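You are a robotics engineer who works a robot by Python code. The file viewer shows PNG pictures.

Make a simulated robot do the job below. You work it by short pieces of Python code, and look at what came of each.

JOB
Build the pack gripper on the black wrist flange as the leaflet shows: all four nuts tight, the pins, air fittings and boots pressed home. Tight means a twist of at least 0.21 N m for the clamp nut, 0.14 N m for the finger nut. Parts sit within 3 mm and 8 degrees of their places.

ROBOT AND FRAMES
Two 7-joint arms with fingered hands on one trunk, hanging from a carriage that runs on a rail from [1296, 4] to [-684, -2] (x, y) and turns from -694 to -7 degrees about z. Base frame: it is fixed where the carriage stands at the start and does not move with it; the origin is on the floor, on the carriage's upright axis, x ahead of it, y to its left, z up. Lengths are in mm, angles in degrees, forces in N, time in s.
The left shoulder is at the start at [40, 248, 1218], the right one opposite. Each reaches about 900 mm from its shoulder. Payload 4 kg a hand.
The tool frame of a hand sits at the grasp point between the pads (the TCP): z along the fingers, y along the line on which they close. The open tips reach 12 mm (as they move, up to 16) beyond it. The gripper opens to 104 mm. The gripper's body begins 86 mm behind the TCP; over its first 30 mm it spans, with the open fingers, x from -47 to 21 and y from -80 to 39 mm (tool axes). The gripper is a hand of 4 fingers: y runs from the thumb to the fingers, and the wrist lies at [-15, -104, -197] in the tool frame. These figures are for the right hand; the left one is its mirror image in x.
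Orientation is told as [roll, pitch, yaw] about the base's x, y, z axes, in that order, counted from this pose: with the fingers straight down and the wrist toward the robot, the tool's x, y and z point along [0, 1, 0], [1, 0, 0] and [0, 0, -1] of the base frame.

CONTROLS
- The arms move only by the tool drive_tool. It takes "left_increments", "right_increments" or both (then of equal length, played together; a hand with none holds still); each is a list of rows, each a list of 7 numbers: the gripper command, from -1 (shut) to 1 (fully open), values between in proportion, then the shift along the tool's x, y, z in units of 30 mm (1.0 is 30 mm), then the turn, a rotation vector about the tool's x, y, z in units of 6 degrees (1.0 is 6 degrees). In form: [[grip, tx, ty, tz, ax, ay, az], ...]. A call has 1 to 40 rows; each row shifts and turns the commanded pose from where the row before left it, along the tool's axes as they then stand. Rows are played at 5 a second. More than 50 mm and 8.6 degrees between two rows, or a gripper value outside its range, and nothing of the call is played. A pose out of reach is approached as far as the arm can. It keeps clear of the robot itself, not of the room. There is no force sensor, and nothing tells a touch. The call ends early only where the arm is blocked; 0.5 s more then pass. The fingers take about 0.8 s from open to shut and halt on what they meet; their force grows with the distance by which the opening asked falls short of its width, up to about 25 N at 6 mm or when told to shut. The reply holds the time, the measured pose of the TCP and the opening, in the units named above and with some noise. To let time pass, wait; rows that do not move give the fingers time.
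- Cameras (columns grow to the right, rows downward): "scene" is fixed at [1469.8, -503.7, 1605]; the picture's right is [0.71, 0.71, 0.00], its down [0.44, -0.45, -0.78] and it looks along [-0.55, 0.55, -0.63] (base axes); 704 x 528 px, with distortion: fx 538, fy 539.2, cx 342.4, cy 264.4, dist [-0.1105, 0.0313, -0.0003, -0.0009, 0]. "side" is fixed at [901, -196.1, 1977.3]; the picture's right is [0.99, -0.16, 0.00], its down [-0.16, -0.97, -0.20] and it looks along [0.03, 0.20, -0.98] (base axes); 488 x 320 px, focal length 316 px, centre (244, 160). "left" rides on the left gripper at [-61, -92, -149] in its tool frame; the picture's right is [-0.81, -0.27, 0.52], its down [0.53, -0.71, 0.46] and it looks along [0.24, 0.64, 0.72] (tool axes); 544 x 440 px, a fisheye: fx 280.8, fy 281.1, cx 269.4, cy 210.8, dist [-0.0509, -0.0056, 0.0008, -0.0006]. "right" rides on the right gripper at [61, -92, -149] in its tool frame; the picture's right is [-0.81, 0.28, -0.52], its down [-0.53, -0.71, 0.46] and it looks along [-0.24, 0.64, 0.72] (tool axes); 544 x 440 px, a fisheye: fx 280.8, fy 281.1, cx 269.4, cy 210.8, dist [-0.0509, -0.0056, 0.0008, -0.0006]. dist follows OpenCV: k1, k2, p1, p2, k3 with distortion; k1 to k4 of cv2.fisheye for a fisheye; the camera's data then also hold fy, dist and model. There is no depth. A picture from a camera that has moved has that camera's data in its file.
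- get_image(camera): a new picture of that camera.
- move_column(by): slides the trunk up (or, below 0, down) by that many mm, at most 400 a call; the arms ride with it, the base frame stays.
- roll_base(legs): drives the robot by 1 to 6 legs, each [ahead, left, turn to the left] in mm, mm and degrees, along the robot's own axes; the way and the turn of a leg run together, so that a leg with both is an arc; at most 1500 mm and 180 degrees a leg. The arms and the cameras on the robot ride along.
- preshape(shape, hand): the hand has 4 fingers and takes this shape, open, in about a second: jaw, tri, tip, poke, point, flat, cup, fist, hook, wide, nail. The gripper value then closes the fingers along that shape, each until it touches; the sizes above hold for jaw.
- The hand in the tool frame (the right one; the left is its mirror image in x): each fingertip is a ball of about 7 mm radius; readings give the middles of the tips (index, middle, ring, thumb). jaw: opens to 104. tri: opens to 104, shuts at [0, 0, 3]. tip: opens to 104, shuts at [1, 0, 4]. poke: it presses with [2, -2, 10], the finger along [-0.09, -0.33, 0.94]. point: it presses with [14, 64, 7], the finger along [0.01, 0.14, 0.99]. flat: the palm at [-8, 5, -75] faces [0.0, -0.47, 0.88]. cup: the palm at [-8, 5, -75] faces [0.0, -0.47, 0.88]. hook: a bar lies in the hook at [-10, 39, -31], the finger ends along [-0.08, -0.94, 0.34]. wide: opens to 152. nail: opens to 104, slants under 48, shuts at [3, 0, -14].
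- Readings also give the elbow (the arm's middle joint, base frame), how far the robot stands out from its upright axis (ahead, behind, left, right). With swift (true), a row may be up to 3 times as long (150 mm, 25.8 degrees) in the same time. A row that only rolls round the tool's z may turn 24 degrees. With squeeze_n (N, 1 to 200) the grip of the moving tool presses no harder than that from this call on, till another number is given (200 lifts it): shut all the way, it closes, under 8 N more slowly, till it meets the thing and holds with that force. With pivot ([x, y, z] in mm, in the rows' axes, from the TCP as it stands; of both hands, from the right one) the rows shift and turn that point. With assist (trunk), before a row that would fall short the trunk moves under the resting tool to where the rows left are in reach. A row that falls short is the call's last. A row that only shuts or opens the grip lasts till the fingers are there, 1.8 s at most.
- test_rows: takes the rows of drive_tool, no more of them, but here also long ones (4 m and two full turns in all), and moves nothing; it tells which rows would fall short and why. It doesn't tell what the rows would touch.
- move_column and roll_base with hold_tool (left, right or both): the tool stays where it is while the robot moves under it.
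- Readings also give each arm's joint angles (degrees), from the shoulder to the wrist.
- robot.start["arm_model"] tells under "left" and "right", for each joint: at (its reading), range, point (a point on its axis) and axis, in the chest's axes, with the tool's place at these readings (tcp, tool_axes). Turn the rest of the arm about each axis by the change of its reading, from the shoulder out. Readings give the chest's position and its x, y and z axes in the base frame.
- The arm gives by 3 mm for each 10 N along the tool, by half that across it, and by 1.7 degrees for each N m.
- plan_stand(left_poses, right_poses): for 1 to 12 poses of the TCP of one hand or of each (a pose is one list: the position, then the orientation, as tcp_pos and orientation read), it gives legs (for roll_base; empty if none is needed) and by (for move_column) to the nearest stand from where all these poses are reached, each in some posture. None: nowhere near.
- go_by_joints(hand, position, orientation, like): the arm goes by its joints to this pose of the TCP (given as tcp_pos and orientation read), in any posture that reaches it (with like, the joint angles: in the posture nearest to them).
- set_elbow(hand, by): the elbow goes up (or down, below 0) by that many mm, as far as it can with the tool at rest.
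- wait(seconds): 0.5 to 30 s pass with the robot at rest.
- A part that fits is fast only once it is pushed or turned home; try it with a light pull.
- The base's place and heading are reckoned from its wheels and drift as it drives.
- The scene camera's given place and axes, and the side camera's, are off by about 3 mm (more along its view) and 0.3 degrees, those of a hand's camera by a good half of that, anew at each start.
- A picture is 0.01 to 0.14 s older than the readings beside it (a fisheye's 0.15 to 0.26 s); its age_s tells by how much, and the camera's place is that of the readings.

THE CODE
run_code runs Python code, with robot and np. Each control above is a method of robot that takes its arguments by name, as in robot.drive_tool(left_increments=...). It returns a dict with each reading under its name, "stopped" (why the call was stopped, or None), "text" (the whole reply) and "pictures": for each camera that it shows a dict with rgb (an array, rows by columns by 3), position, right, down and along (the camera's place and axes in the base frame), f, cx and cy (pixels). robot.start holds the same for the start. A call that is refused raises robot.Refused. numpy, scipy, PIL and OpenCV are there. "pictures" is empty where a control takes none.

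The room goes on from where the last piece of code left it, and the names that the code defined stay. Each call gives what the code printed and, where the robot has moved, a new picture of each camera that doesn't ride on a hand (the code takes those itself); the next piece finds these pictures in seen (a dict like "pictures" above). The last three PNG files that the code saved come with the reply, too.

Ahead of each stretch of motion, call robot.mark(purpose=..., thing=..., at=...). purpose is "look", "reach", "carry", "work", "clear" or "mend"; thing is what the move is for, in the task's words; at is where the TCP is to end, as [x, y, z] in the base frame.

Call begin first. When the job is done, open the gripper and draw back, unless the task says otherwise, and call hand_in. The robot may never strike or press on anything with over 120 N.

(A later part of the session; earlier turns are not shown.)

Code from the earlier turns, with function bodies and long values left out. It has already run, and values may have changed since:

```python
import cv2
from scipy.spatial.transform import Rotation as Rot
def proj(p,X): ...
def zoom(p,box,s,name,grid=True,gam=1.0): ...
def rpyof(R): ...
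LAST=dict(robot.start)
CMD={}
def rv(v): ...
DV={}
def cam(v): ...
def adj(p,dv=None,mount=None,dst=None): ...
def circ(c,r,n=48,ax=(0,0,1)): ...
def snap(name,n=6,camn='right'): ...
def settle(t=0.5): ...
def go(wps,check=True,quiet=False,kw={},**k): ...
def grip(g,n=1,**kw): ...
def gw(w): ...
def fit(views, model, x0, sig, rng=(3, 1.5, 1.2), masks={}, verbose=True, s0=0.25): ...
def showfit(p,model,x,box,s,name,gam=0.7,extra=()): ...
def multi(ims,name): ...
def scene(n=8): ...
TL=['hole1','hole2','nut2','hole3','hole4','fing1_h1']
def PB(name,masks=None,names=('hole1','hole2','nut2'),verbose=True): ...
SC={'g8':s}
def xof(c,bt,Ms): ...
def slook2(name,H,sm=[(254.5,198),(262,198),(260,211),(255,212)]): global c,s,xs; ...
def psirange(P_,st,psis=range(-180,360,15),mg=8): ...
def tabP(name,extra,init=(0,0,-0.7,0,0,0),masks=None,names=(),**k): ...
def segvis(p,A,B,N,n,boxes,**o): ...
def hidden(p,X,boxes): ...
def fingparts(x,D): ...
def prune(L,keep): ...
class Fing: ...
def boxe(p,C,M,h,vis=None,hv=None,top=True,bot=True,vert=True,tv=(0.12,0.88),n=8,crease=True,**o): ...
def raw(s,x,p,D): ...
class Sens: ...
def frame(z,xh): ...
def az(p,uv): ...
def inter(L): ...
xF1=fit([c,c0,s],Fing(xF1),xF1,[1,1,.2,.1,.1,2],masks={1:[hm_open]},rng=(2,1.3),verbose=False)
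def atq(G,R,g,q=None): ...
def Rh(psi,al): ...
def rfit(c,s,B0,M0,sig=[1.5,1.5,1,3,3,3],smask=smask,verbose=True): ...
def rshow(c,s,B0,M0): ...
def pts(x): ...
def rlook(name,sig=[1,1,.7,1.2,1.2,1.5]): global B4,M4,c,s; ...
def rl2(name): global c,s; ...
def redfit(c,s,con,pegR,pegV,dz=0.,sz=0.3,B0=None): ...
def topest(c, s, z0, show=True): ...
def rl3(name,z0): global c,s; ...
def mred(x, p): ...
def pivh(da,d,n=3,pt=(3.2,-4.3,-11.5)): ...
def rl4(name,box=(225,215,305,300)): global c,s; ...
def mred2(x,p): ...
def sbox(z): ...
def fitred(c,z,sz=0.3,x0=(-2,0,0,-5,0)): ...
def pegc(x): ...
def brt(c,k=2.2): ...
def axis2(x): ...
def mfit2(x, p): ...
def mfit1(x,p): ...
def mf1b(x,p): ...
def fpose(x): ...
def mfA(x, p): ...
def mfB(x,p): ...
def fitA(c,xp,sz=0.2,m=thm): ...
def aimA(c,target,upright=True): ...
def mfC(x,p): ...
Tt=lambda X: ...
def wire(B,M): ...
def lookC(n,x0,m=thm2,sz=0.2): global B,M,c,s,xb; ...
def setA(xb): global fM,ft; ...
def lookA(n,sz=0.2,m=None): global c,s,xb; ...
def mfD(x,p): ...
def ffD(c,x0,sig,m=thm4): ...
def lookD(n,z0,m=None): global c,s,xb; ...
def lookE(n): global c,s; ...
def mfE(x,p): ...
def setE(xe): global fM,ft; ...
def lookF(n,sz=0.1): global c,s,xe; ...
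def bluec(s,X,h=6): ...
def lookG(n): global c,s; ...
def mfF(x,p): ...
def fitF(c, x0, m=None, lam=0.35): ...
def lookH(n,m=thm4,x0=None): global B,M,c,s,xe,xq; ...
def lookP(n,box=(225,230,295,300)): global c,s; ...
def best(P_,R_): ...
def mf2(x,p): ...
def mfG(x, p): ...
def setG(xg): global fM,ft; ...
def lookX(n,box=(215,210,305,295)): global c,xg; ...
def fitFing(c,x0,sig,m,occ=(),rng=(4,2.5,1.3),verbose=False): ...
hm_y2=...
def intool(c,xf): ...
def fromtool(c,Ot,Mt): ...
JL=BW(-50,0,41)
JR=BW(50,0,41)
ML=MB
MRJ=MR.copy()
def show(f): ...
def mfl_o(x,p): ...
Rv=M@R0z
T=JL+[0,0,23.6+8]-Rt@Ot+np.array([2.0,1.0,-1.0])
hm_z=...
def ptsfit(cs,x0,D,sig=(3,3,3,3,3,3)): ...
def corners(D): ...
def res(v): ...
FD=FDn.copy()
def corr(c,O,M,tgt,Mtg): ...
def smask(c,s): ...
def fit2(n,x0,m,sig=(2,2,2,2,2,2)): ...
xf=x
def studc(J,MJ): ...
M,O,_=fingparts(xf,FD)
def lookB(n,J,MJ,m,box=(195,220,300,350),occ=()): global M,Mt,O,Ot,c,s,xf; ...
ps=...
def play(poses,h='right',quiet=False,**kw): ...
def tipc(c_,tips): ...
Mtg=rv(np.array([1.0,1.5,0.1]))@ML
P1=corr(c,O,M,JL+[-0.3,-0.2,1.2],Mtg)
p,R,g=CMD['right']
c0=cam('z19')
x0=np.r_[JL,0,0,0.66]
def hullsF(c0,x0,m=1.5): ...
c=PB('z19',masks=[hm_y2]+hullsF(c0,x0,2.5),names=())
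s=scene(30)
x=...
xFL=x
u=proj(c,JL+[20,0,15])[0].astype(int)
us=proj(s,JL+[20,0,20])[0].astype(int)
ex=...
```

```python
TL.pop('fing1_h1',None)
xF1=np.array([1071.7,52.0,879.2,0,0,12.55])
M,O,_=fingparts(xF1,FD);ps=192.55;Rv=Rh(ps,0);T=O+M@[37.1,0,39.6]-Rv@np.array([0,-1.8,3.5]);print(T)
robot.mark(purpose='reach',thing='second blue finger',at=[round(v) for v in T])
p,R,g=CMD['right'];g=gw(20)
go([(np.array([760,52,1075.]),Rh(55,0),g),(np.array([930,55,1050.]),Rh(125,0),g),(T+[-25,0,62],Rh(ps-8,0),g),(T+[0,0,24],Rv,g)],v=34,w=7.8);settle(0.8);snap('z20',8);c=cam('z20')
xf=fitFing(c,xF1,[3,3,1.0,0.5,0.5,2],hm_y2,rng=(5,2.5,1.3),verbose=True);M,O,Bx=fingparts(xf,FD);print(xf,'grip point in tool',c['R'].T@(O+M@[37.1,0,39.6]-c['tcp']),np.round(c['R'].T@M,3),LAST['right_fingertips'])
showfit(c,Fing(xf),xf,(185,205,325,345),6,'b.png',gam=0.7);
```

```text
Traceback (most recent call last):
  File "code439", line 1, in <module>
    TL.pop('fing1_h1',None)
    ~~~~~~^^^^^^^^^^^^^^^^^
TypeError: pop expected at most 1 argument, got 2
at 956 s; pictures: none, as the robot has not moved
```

```python
TL.remove('fing1_h1')
xF1=np.array([1071.7,52.0,879.2,0,0,12.55])
M,O,_=fingparts(xF1,FD);ps=192.55;Rv=Rh(ps,0);T=O+M@[37.1,0,39.6]-Rv@np.array([0,-1.8,3.5]);print(T)
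robot.mark(purpose='reach',thing='second blue finger',at=[round(v) for v in T])
p,R,g=CMD['right'];g=gw(20)
go([(np.array([760,52,1075.]),Rh(55,0),g),(np.array([930,55,1050.]),Rh(125,0),g),(T+[-25,0,62],Rh(ps-8,0),g),(T+[0,0,24],Rv,g)],v=34,w=7.8);settle(0.8);snap('z20',8);c=cam('z20')
xf=fitFing(c,xF1,[3,3,1.0,0.5,0.5,2],hm_y2,rng=(5,2.5,1.3),verbose=True);M,O,Bx=fingparts(xf,FD);print(xf,'grip point in tool',c['R'].T@(O+M@[37.1,0,39.6]-c['tcp']),np.round(c['R'].T@M,3),LAST['right_fingertips'])
showfit(c,Fing(xf),xf,(185,205,325,345),6,'b.png',gam=0.7);
```

```text
[1106.16   59.67  922.3 ]
t 961.1 tcp [1105.46   62.1   946.32] rpy [  -0.17   -0.08 -167.37] err [-0.7   2.43  0.02] [0.15 0.12 0.08] w 20.4 q [50.6, 36.0, -95.2, 70.8, 101.6, -72.9, -127.8] Lelb [712.2, 365.6, 1285.0] chest z 1540.4
  tips [[8.9, 17.2, 4.3], [-9.3, 16.8, 3.8], [-24.9, -7.3, -55.6], [-0.1, -17.9, 3.2]]
fit [1071.54   53.42  878.96   -0.28    0.     12.33] sd [0.39 0.15 0.63 0.18 0.14 0.24] n [6, 6, 4, 8, 12, 0, 12, 12, 6, 12, 8, 0, 2, 11, 20] med|r| [0.12, 0.19, 1.4, 0.04, 1.06, None, 0.11, 0.15, 0.07, 0.15, 0.17, None, 1.85, 0.11, 0.13]
fit [1071.54   53.36  878.96   -0.31    0.02   12.44] sd [0.39 0.15 0.63 0.18 0.14 0.23] n [6, 6, 0, 8, 9, 0, 12, 12, 6, 12, 9, 0, 6, 10, 20] med|r| [0.16, 0.14, None, 0.04, 1.06, None, 0.11, 0.17, 0.08, 0.12, 0.15, None, 0.49, 0.05, 0.09]
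[1071.54   53.36  878.96   -0.31    0.02   12.44] grip point in tool [-0.49 -1.22 28.03] [[ 0.   -1.   -0.01]
 [-1.   -0.   -0.  ]
 [ 0.    0.01 -1.  ]] [[8.9, 17.2, 4.3], [-9.3, 16.8, 3.8], [-24.9, -7.3, -55.6], [-0.1, -17.9, 3.2]]
at 962 s; pictures: scene, side, b.png
```

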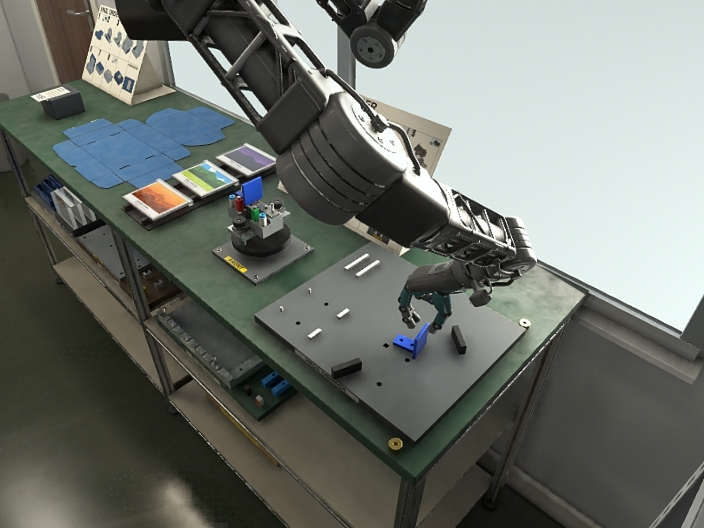

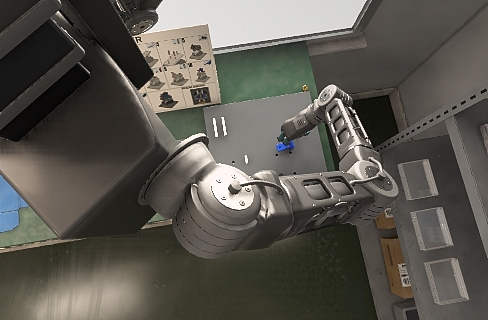

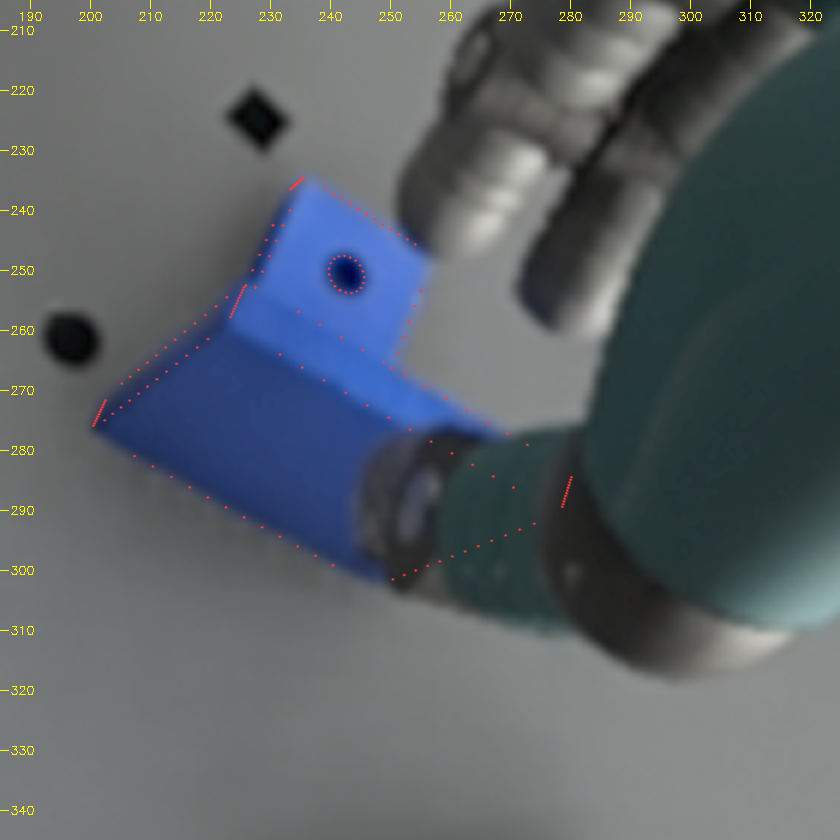

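```python
p,R,g=CMD['right'];pt=p+R@np.array([-0.5,0.7,24.5])
go([(pt,R,gw(16))],v=9,quiet=True);settle(0.6)
snap('z21',8);c=cam('z21')
xf=fitFing(c,xf,[2,2,0.7,0.5,0.5,2],hm_y2);M,O,Bx=fingparts(xf,FD);gp=c['R'].T@(O+M@[37.1,0,39.6]-c['tcp']);print(xf,'grip point in tool',gp,LAST['right_fingertips'])
if abs(gp[0])<2.5 and abs(gp[1]+2)<2 and abs(gp[2]-3.5)<1.6:
    grip(gw(1.0),1,squeeze_n=10);print(LAST['right_fingertips'],LAST['clock']);settle(0.7);print(LAST['right_fingertips'],LAST['right_grip_width'])
    snap('z22',8);c=cam('z22')
    xf=fitFing(c,xf,[2,2,0.7,1,1,2],hm_z);Ot,Mt=intool(c,xf);print(xf,Ot,np.round(Mt,3))
showfit(c,Fing(xf),xf,(195,205,325,335),6,'b.png',gam=0.6);
```

```text
[1070.67   51.35  879.09   -0.23   -0.22   12.76] grip point in tool [1.07 1.01 3.11] [[8.6, 14.6, 4.1], [-9.1, 15.3, 4.1], [-25.6, -6.9, -54.8], [-0.2, -15.7, 3.1]]
at 964 s; pictures: scene, side, b.png
```

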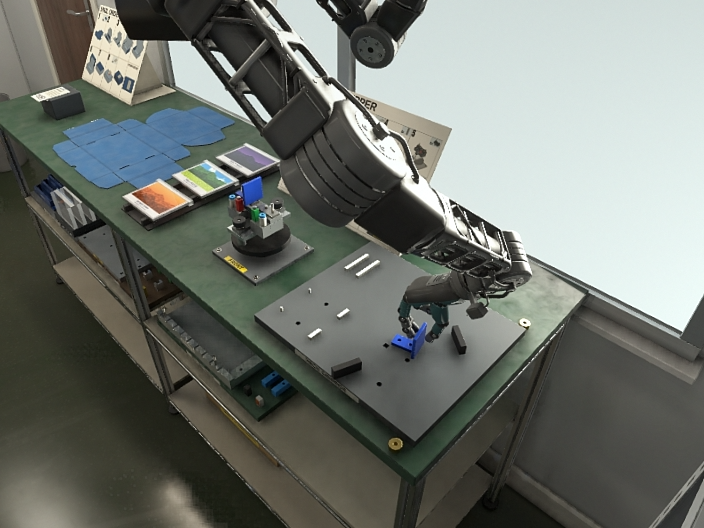

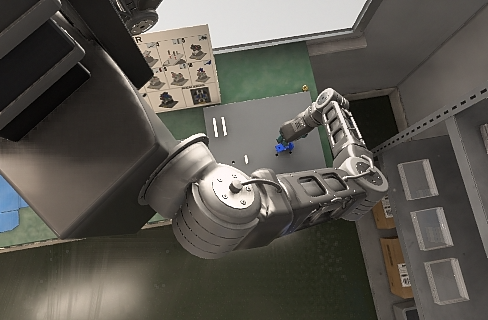

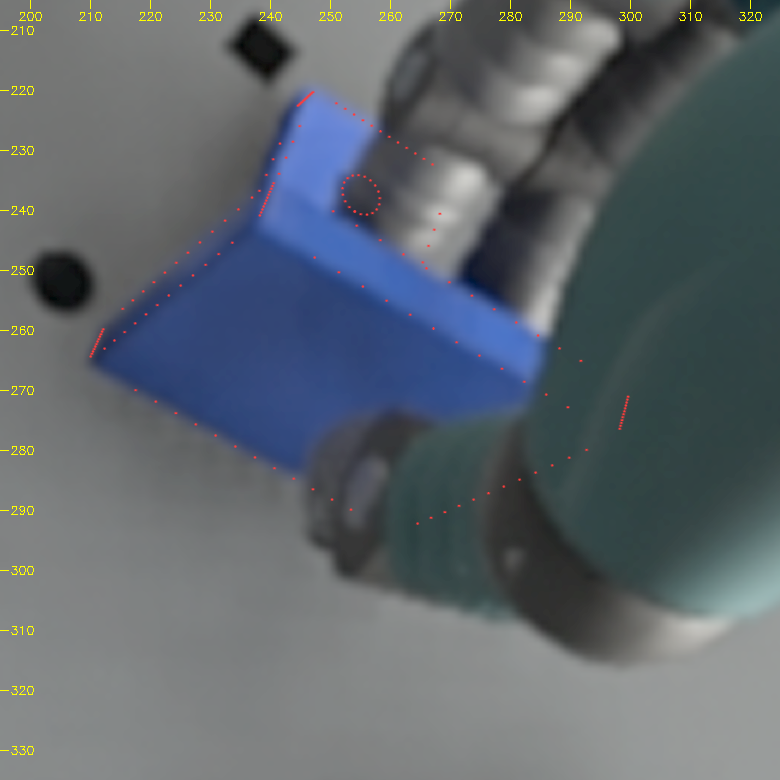

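```python
p,R,g=CMD['right'];pt=p+R@np.array([0.7,1.6,-0.2])
play([(pt,R,gw(13))],quiet=True)
grip(gw(1.0),1,squeeze_n=10);print(LAST['right_fingertips'],LAST['clock']);settle(0.7);print(LAST['right_fingertips'],LAST['right_grip_width'])
snap('z22',8);c=cam('z22')
hm_w=[(246,268),(250,262),(262,258),(283,266),(287,258),(248,238),(250,215),(290,165),(340,135),(544,170),(544,440),(440,440),(300,310),(262,296),(246,288)]
xf=fitFing(c,xf,[2,2,0.7,1,1,2],hm_w,rng=(3,2,1.3));Ot,Mt=intool(c,xf);print(xf,Ot,np.round(Mt,3))
showfit(c,Fing(xf),xf,(195,205,325,335),6,'b.png',gam=0.6);
```

```text
[[7.8, 9.0, 2.5], [-8.6, 7.8, 3.4], [-25.4, -5.8, -63.3], [-0.1, -7.3, 2.1]] 965.4
[[7.8, 9.0, 2.5], [-8.6, 7.8, 3.4], [-24.9, -5.5, -65.1], [1.3, -7.2, 1.7]] 7.0
[1069.74   55.48  878.9    -0.63   -0.01    8.34] [-1.87 36.05 42.43] [[ 0.07 -1.   -0.01]
 [-1.   -0.07 -0.  ]
 [ 0.    0.01 -1.  ]]
at 966 s; pictures: scene, side, b.png
```

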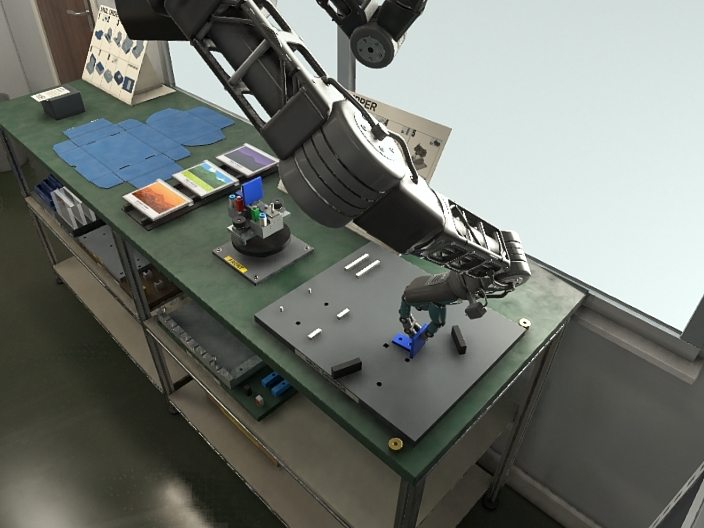

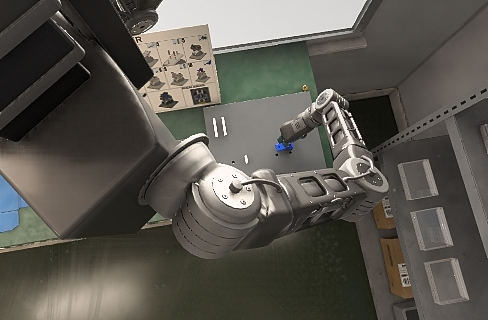

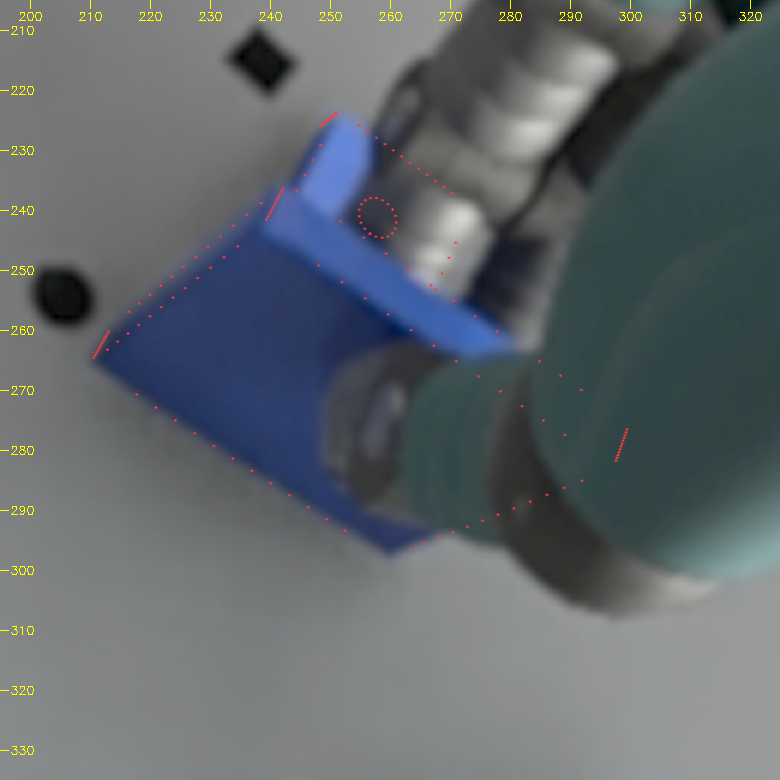

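```python
robot.mark(purpose='carry',thing='second blue finger',at=[674,56,1040])
p,R,g=CMD['right']
play([(p+[0,0,z],R,g) for z in (3,8,15,22)],quiet=True);settle(0.9);snap('z23',8);c=cam('z23');s=scene(30);SC['z23']=s
xf=fitFing(c,fromtool(c,Ot,Mt),[2,2,0.5,3,3,3],hm_w,rng=(2.5,2,1.3));Ot2,Mt2=intool(c,xf);print(Ot,Ot2,np.degrees(Rot.from_matrix(Mt2@Mt.T).as_rotvec()),LAST['right_fingertips'],LAST['right_grip_width'],LAST['clock'])
u=proj(s,xf[:3]+[20,0,20])[0].astype(int)
multi([showfit(c,Fing(xf),xf,(195,205,315,325),6,'b.png',gam=0.6),showfit(s,Fing(xf),xf,(u[0]-28,u[1]-28,u[0]+28,u[1]+28),13,'b.png',gam=0.7)],'b.png');
```

```text
[-1.87 36.05 42.43] [-1.28 34.69 42.42] [1.24 0.52 0.12] [[7.8, 9.0, 2.5], [-8.6, 7.8, 3.4], [-24.9, -5.5, -65.1], [1.3, -7.2, 1.7]] 6.9 968.2
at 968 s; pictures: scene, side, b.png
```

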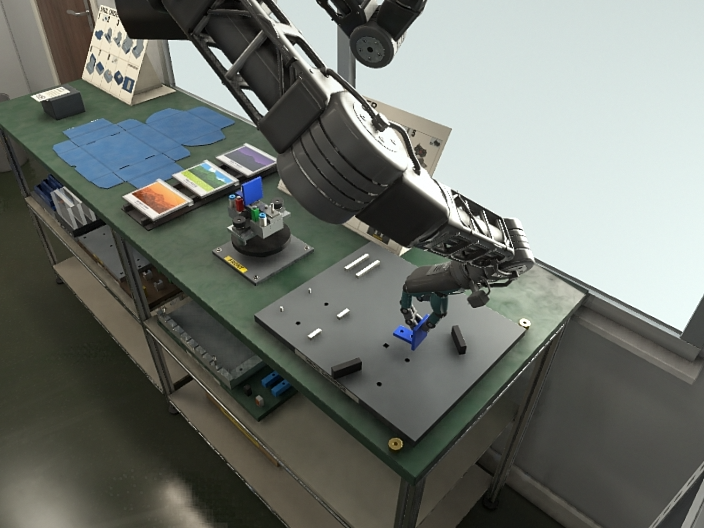

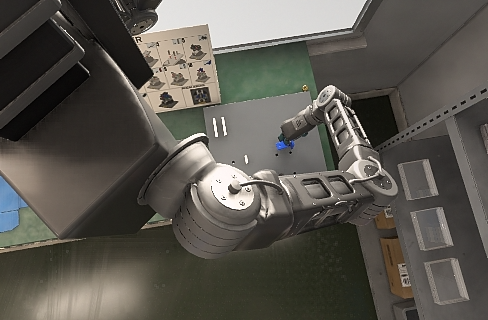

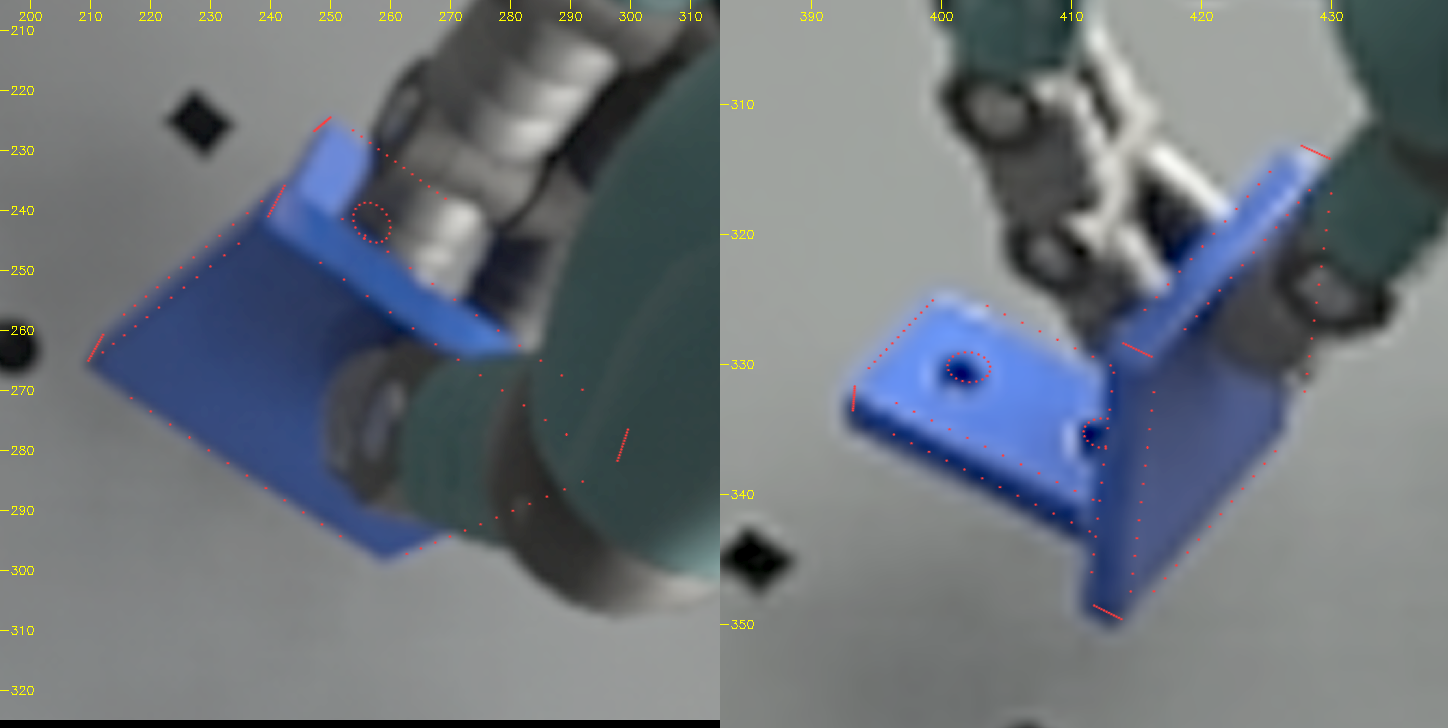

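```python
Ot,Mt=Ot2,Mt2
p,R,g=CMD['right']
Rt=MRJ@Mt.T;T=JR+[0,0,23.6+8]-Rt@Ot;print(T,rpyof(Rt))
go([(np.array([1080,60,972.]),Rh(175,0),g),(np.array([990,58,980.]),Rh(110,0),g),(np.array([890,56,1000.]),Rh(50,0),g),(np.array([785,56,1082.]),Rh(12,0),g),(T+[30,0,15],Rt,g),(T,Rt,g)],v=24,w=7);settle(0.9)
print(LAST['right_joint angles'])
fL=hullsF(cam(snap('tmp',1) and 'tmp') if False else adj(snap('tmp',1),DV['z19']),xFL,2.5)
lookB('z24',JR,MRJ,hm_w,box=(190,205,310,335),occ=fL)
```

```text
[ 675.28   55.08 1064.76] [-1.14 -1.15  5.01]
t 975.0 tcp [ 674.7    56.62 1064.57] rpy [-1.34 -1.35  4.9 ] err [-0.58  1.54 -0.19] [-0.18 -0.21 -0.12] w 6.3 q [-45.0, 2.5, -71.6, 105.0, -79.0, -94.9, 99.8] Lelb [714.3, 365.9, 1283.3] chest z 1540.3
  tips [[7.8, 9.0, 2.5], [-8.6, 6.6, 3.4], [-25.0, -4.1, -65.6], [1.3, -7.2, 1.7]]
[-44.9, 2.4, -71.5, 105.0, -78.9, -94.9, 99.7]
z24 dv [ 1.41 -1.93 -1.16 -0.02  0.01 -0.04] sd [0.2  0.22 0.29] edges 173 0.13 pts {} tcp [ 677.92   56.42 1062.86] rpy [-1.26 -1.25  4.8 ]
in hand change [-1.07 -0.46 -1.06 -1.11  1.3  -0.81]
hole [ 1.66  0.66 28.71] inner hole [ 1.66  1.06 29.16] rot [-1.24  1.18 -1.03] read-ctl [ 0.56  1.85 -0.59] [[7.8, 9.0, 2.5], [-8.6, 6.6, 3.4], [-25.0, -4.1, -65.6], [1.3, -7.2, 1.7]]
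at 976 s; pictures: scene, side, b.png
```

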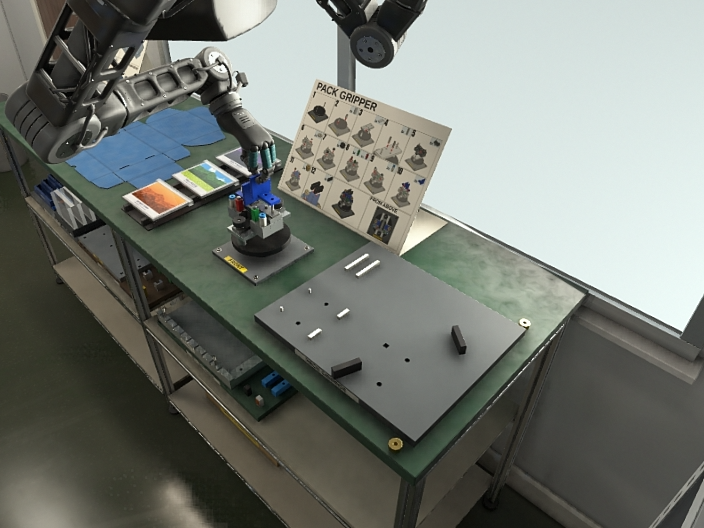

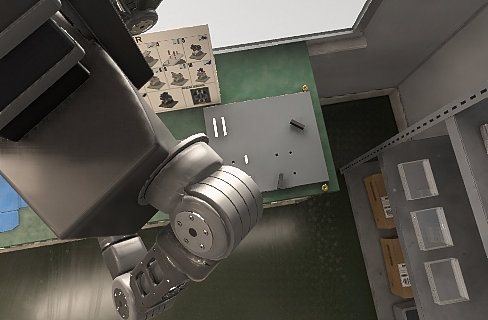

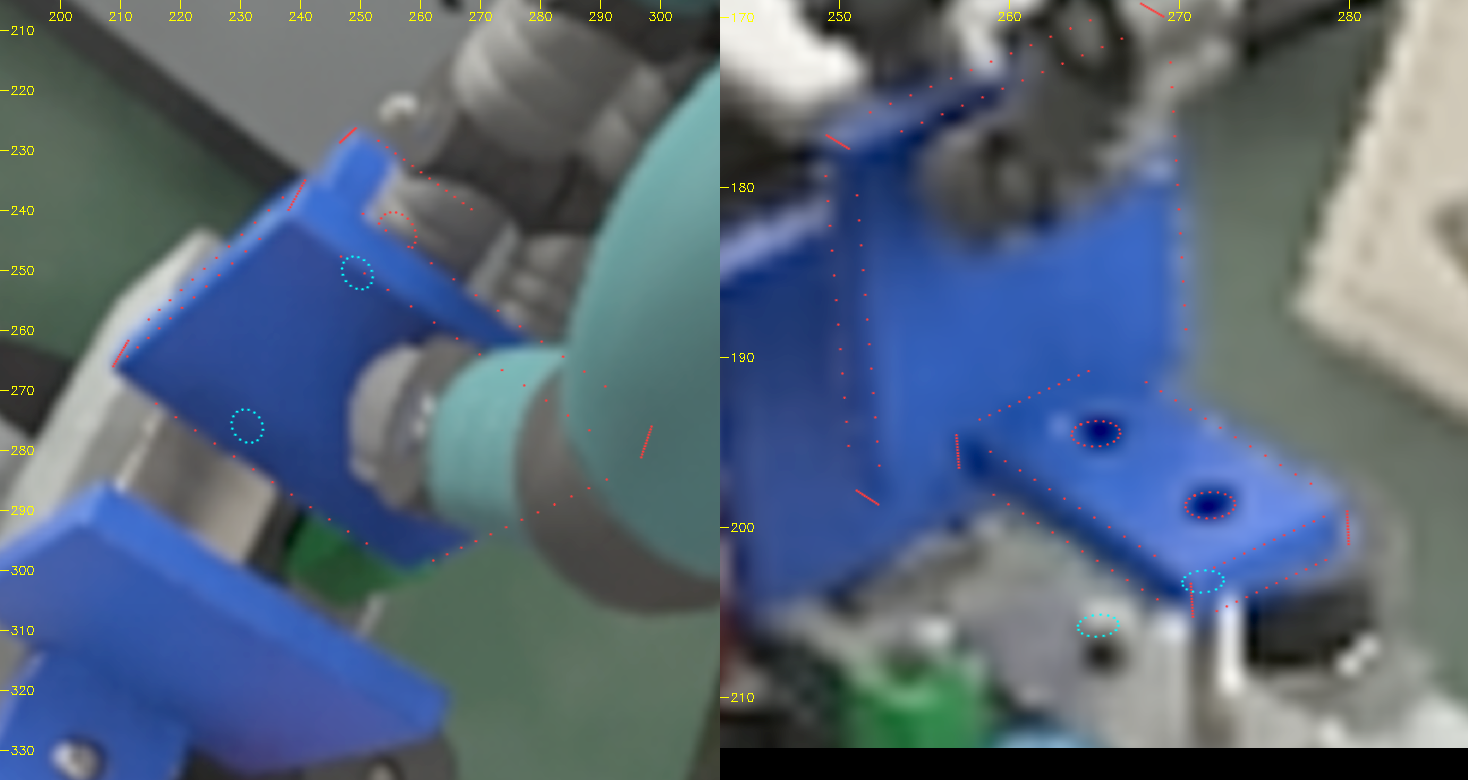

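```python
p,R,g=CMD['right']
P1=corr(c,O,M,JR+[0.2,0.1,23.6+3.8],MRJ);print(P1[0]-p)
play([P1],quiet=True);settle(0.9)
def lookR(n):
    fL=hullsF(adj(snap('tmp',1),DV['z24']),xFL,2.5);lookB(n,JR,MRJ,hm_w,box=(190,205,310,335),occ=fL);print(Ot,LAST['right_grip_width'])
lookR('z25')
```

```text
[-2.31 -2.1  -2.05]
z25 dv [ 1.28 -0.51 -0.92  0.    0.05 -0.04] sd [0.18 0.22 0.28] edges 193 0.13 pts {} tcp [ 675.36   54.09 1061.32] rpy [-0.3  -2.48  5.83]
in hand change [ 0.09 -0.07 -0.27 -0.5   0.13 -0.01]
hole [ 0.01 -0.29 27.61] inner hole [ 0.01 -0.3  27.68] rot [-0.66  0.18  0.02] read-ctl [ 0.44  0.32 -0.38] [[7.8, 9.0, 2.5], [-8.6, 6.6, 3.4], [-25.0, -4.1, -65.6], [1.3, -7.2, 1.7]]
[-1.7  33.64 43.74] 6.3
at 977 s; pictures: scene, side, b.png
```

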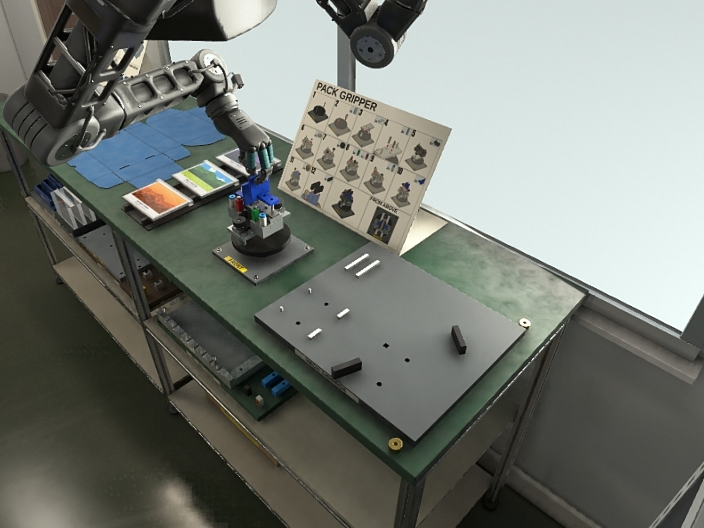

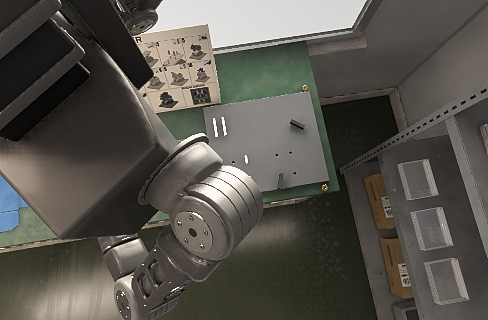

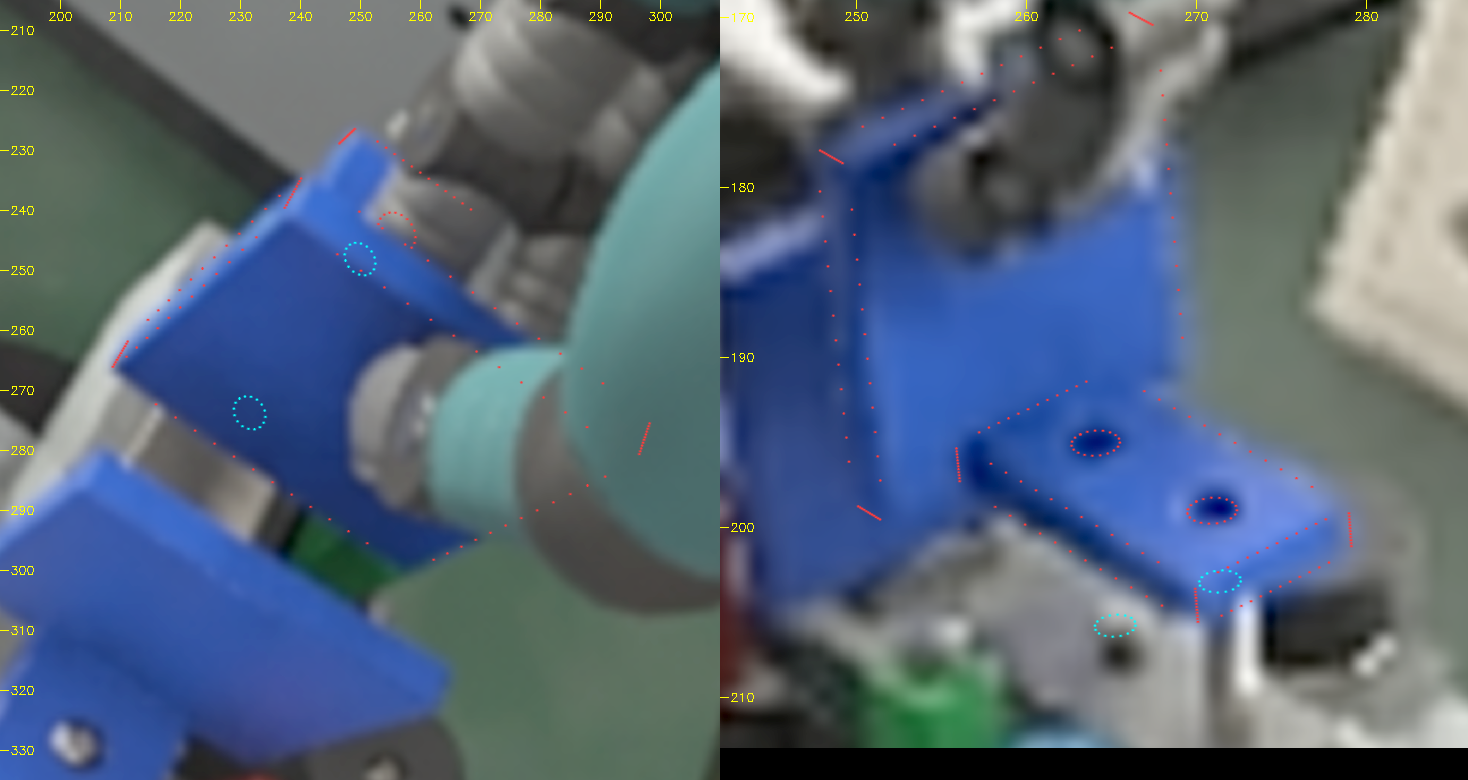

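```python
p,R,g=CMD['right']
r=play([(p+[0.0,0.1,-2],R,g),(p+[0.0,0.15,-4],R,g),(p+[0.0,0.15,-6],R,g)],quiet=True);settle(0.5)
lookR('z26')
```

```text
z26 dv [ 1.5   0.28 -1.36  0.01  0.03 -0.07] sd [0.18 0.22 0.3 ] edges 176 0.13 pts {} tcp [ 675.86   54.47 1056.1 ] rpy [-0.37 -2.41  5.8 ]
in hand change [-0.19  0.02  0.1  -0.04  0.17  0.09]
hole [ 0.28  0.02 22.44] inner hole [ 0.28 -0.01 22.6 ] rot [-0.79  0.41  0.08] read-ctl [ 0.73 -0.1   0.85] [[7.8, 9.0, 2.5], [-8.6, 6.6, 3.4], [-25.0, -4.1, -65.6], [1.3, -7.2, 1.7]]
[-1.66 33.46 43.64] 6.3
at 979 s; pictures: scene, side, b.png
```

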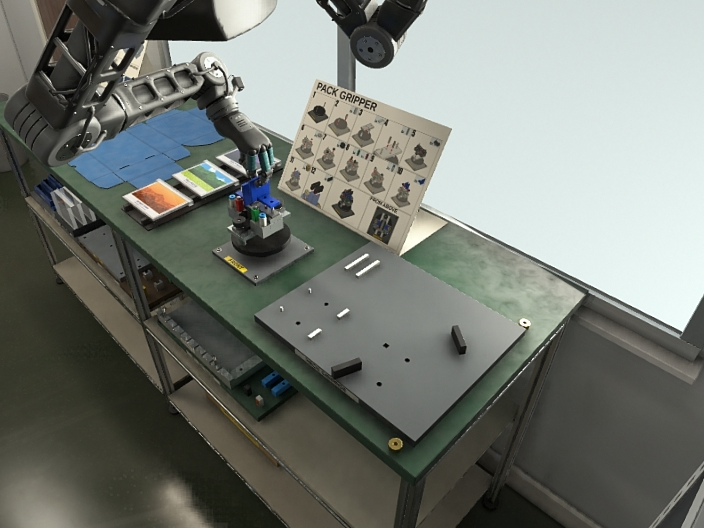

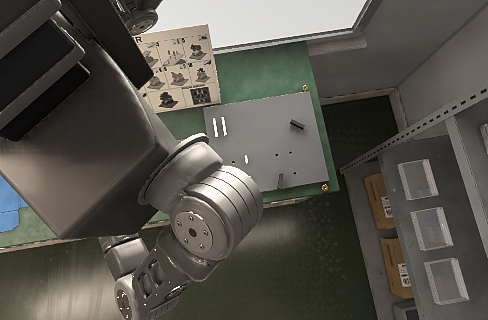

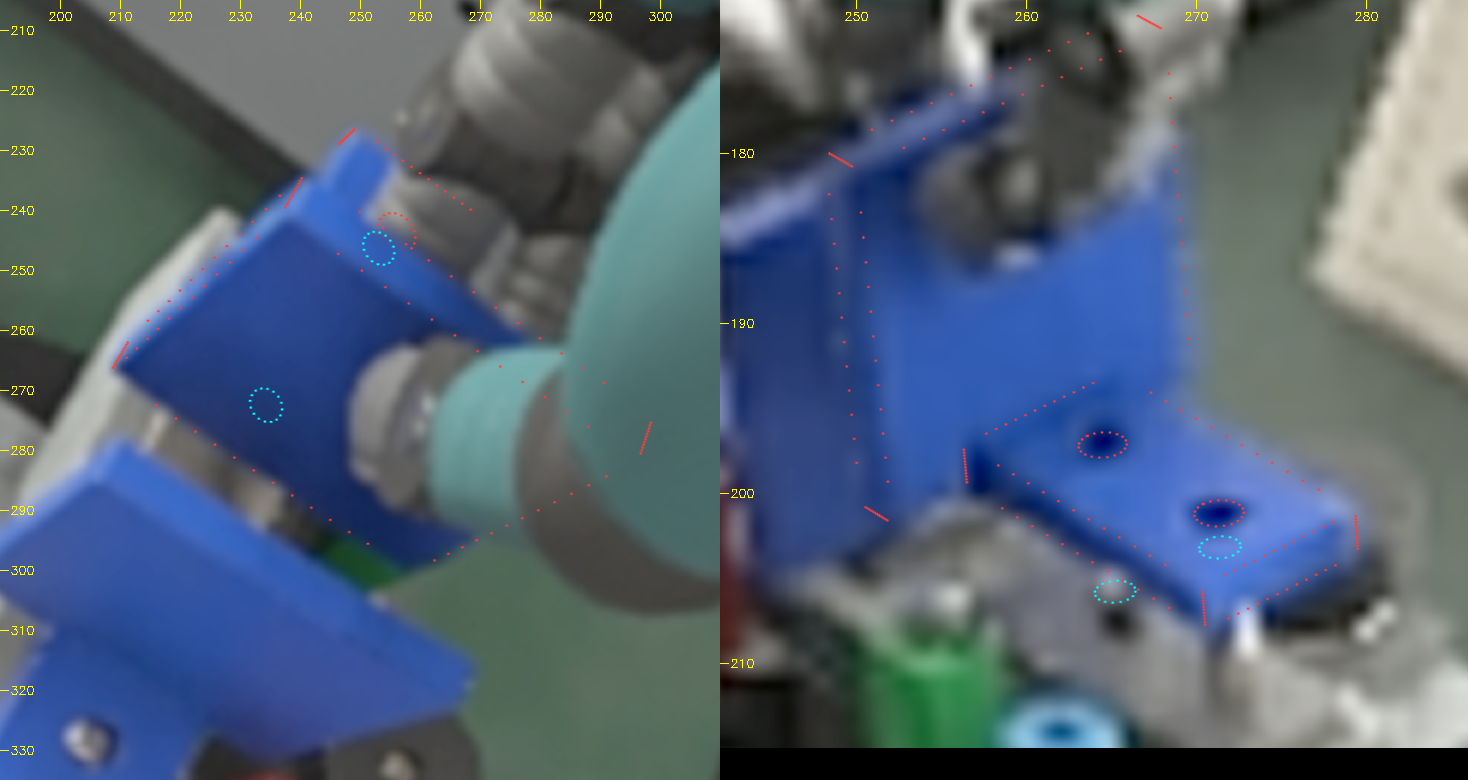

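```python
p,R,g=CMD['right']
r=play([(p+[-0.15,0,-z],R,g) for z in (3,6,9,11.5)],quiet=True);settle(0.5)
lookR('z27')
```

```text
z27 dv [ 2.29 -0.96 -0.98  0.01 -0.02 -0.06] sd [0.15 0.21 0.29] edges 185 0.14 pts {} tcp [ 675.43   54.49 1044.36] rpy [-0.33 -2.42  5.8 ]
in hand change [-1.64  0.06 -1.65  1.46  2.15 -2.21]
hole [-1.79  0.14  9.06] inner hole [-1.77  0.95 10.05] rot [ 0.67  2.57 -2.12] read-ctl [-0.56  1.14  0.18] [[8.6, 7.4, 2.8], [-9.0, 6.4, 3.3], [-25.0, -4.1, -65.6], [1.0, -7.2, 0.6]]
[-1.43 31.77 45.21] 6.4
at 981 s; pictures: scene, side, b.png
```

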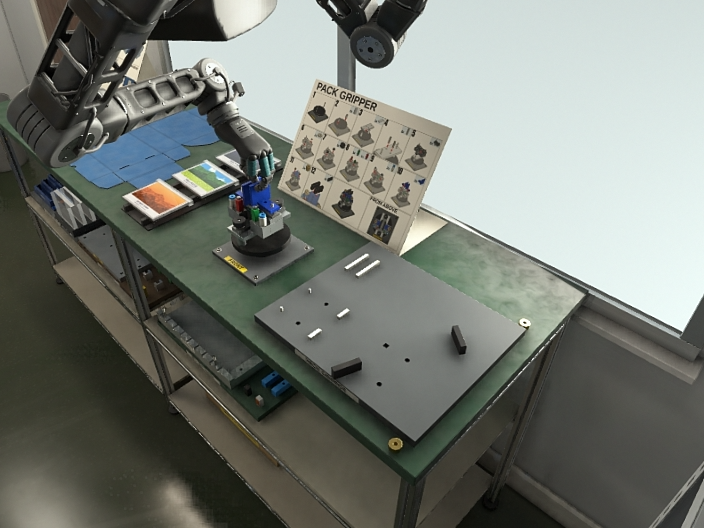

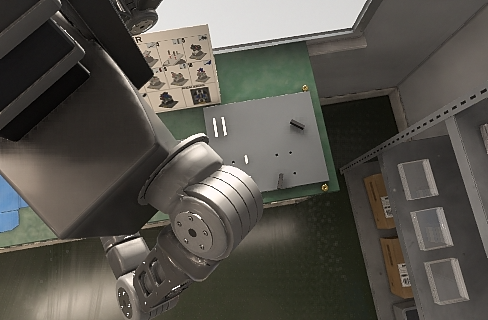

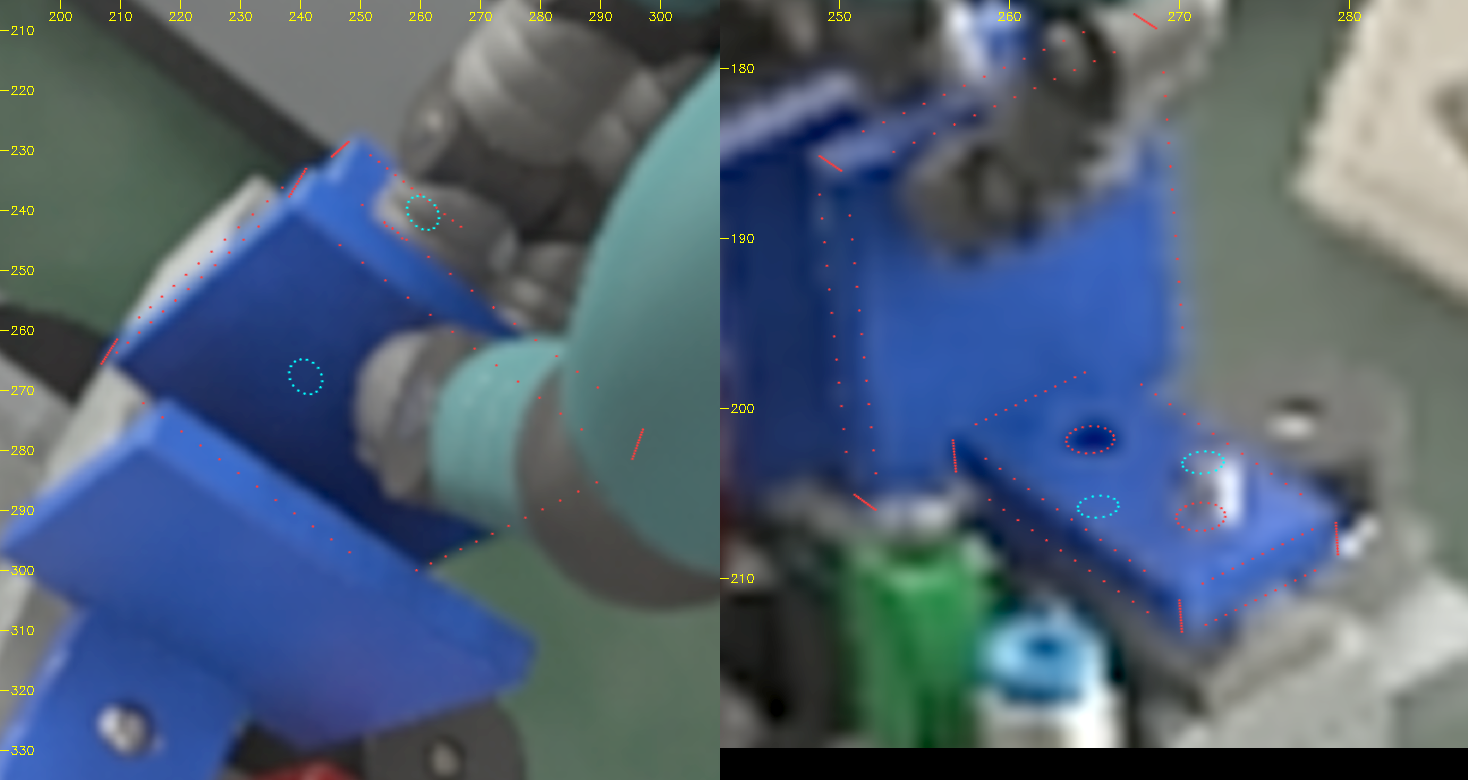

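```python
def fitR(n,x0,sig=(0.3,0.3,2,2,2,2)):
    c_=cam(n);s_=SC[n];x=np.array(x0);x[:2]=JR[:2];xp=x.copy()
    fL=hullsF(c_,xFL,1.5);st=[tuple(u) for u in cv2.convexHull(proj(s_,np.r_[circ(JR+[0,0,25],5,12),circ(JR+[0,0,x[2]-JR[2]+5],5,12)]).astype(np.float32))[:,0]]
    for r_ in ((2,1.5),(1.5,1.2)):
        xx=fit([c_,s_],Fing(x),np.r_[xp[:2],x[2:]],sig,rng=r_,masks={0:[hm_w]+fL,1:[smask(c_,s_),st]},verbose=False);x=xx
    return x
for x0 in (np.r_[JR[:2],JR[2]+10.7,0,0,180.66],xf):
    x=fitR('z27',x0);M,O,_=fingparts(x,FD);print('hole',O-JR,'inner',O+M@[22,0,0]-(JR+MRJ@[22,0,0]),'rot',np.degrees(Rot.from_matrix(M@MRJ.T).as_rotvec()),intool(c,x)[0])
x=fitR('z27',np.r_[JR[:2],JR[2]+10.7,0,0,180.66]);M,O,_=fingparts(x,FD)
u=proj(s,O+M@[20,0,15])[0].astype(int)
multi([showfit(c,Fing(x),x,(200,215,290,305),8,'b.png',gam=0.7),showfit(s,Fing(x),x,(u[0]-22,u[1]-22,u[0]+22,u[1]+22),16,'b.png',gam=0.7)],'b.png')
multi([zoom(cam(n),(200,215,290,305),7,'a.png',gam=0.7) for n in ('z26','z27')],'a.png');
```

```text
hole [-0.37 -0.12 10.03] inner [-0.35  0.85 10.36] rot [ 1.57  0.85 -2.54] [-1.84 33.2  44.31]
hole [-0.37 -0.14  9.97] inner [-0.36  0.84 10.31] rot [ 1.44  0.87 -2.55] [-1.85 33.19 44.37]
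at 981 s; pictures: b.png, a.png
```

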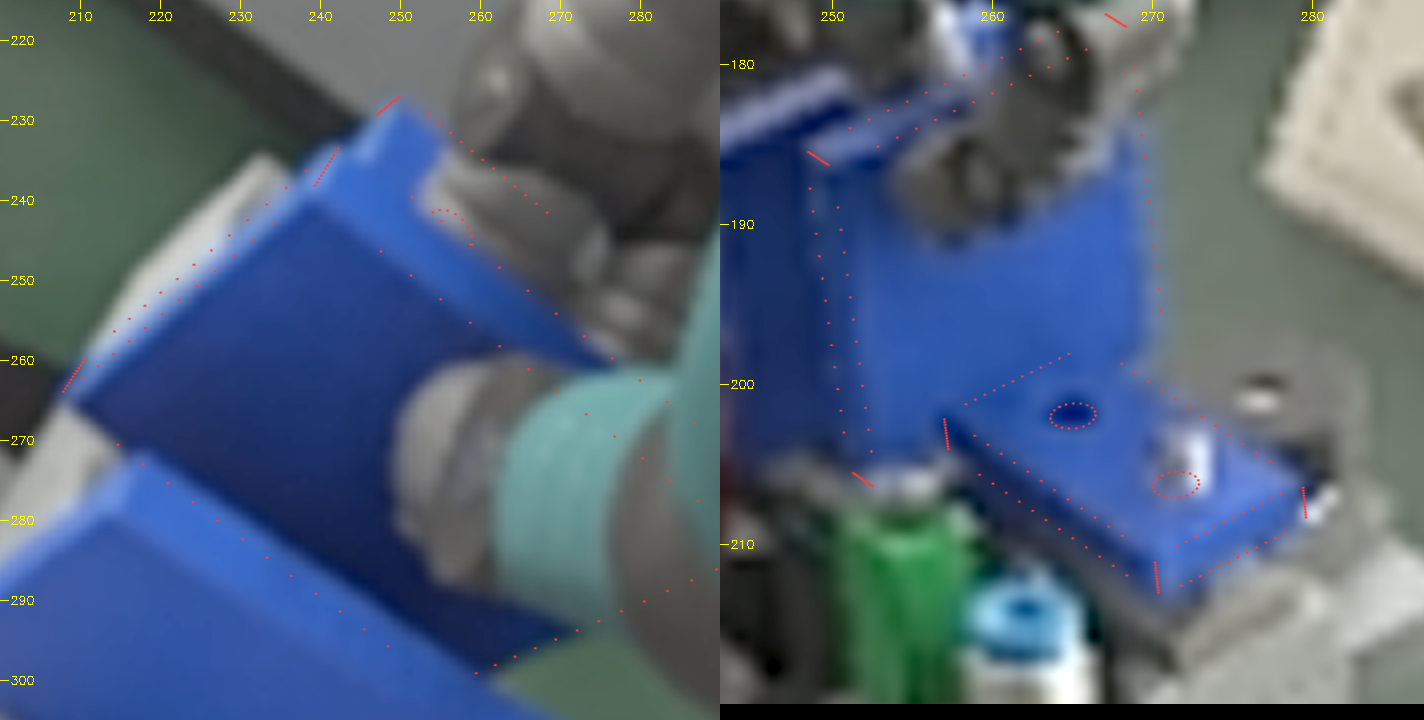

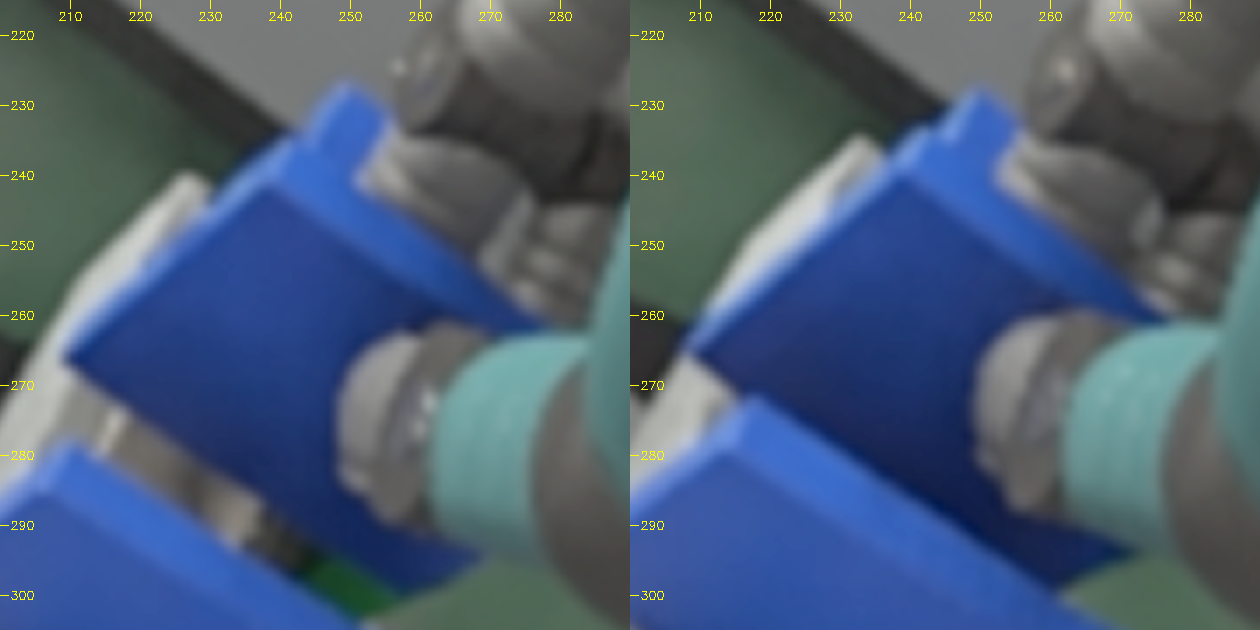

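```python
xf=x;Ot,Mt=intool(c,xf);p,R,g=CMD['right']
P1=corr(c,O,M,JR+[-0.1,0,9.7],rv(np.array([0.7,0.4,0]))@MRJ);print(P1[0]-p)
play([P1],quiet=True);settle(0.6)
def lookR2(n):
    global c,s,xf,M,O,Ot,Mt
    snap(n,8);DV[n]=DV['z27'];c0=cam(n);x0=fromtool(c0,Ot,Mt)
    c=PB(n,masks=[hm_w]+hullsF(c0,x0,2)+hullsF(c0,xFL,2.5),names=());s=scene(30);SC[n]=s
    x0=fromtool(c,Ot,Mt);xf=fitR(n,x0);Ot,Mt=intool(c,xf);M,O,_=fingparts(xf,FD)
    print('hole',O-JR,'inner',O+M@[22,0,0]-(JR+MRJ@[22,0,0]),'rot',np.degrees(Rot.from_matrix(M@MRJ.T).as_rotvec()),Ot,LAST['right_fingertips'],LAST['right_grip_width'])
    u=proj(s,O+M@[20,0,15])[0].astype(int)
    multi([showfit(c,Fing(xf),xf,(190,215,300,335),6,'b.png',gam=0.7,extra=[q[0] for q in Fing(xFL)(xFL,c)]),showfit(s,Fing(xf),xf,(u[0]-22,u[1]-22,u[0]+22,u[1]+22),16,'b.png',gam=0.7)],'b.png')
lookR2('z28')
```

```text
[ 0.01 -0.79 -0.58]
z28 dv [ 1.34 -0.31 -0.62  0.01  0.02 -0.07] sd [0.17 0.21 0.28] edges 173 0.14 pts {} tcp [ 675.79   54.01 1043.87] rpy [-0.71 -2.75  8.3 ]
hole [-0.49  0.23  9.28] inner [-0.49  0.37  9.62] rot [ 0.03  0.89 -0.37] [-2.17 32.45 44.76] [[8.6, 7.4, 2.8], [-9.0, 6.4, 3.3], [-25.0, -4.1, -65.6], [-0.1, -8.0, 1.6]] 5.1
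at 982 s; pictures: scene, side, b.png
```

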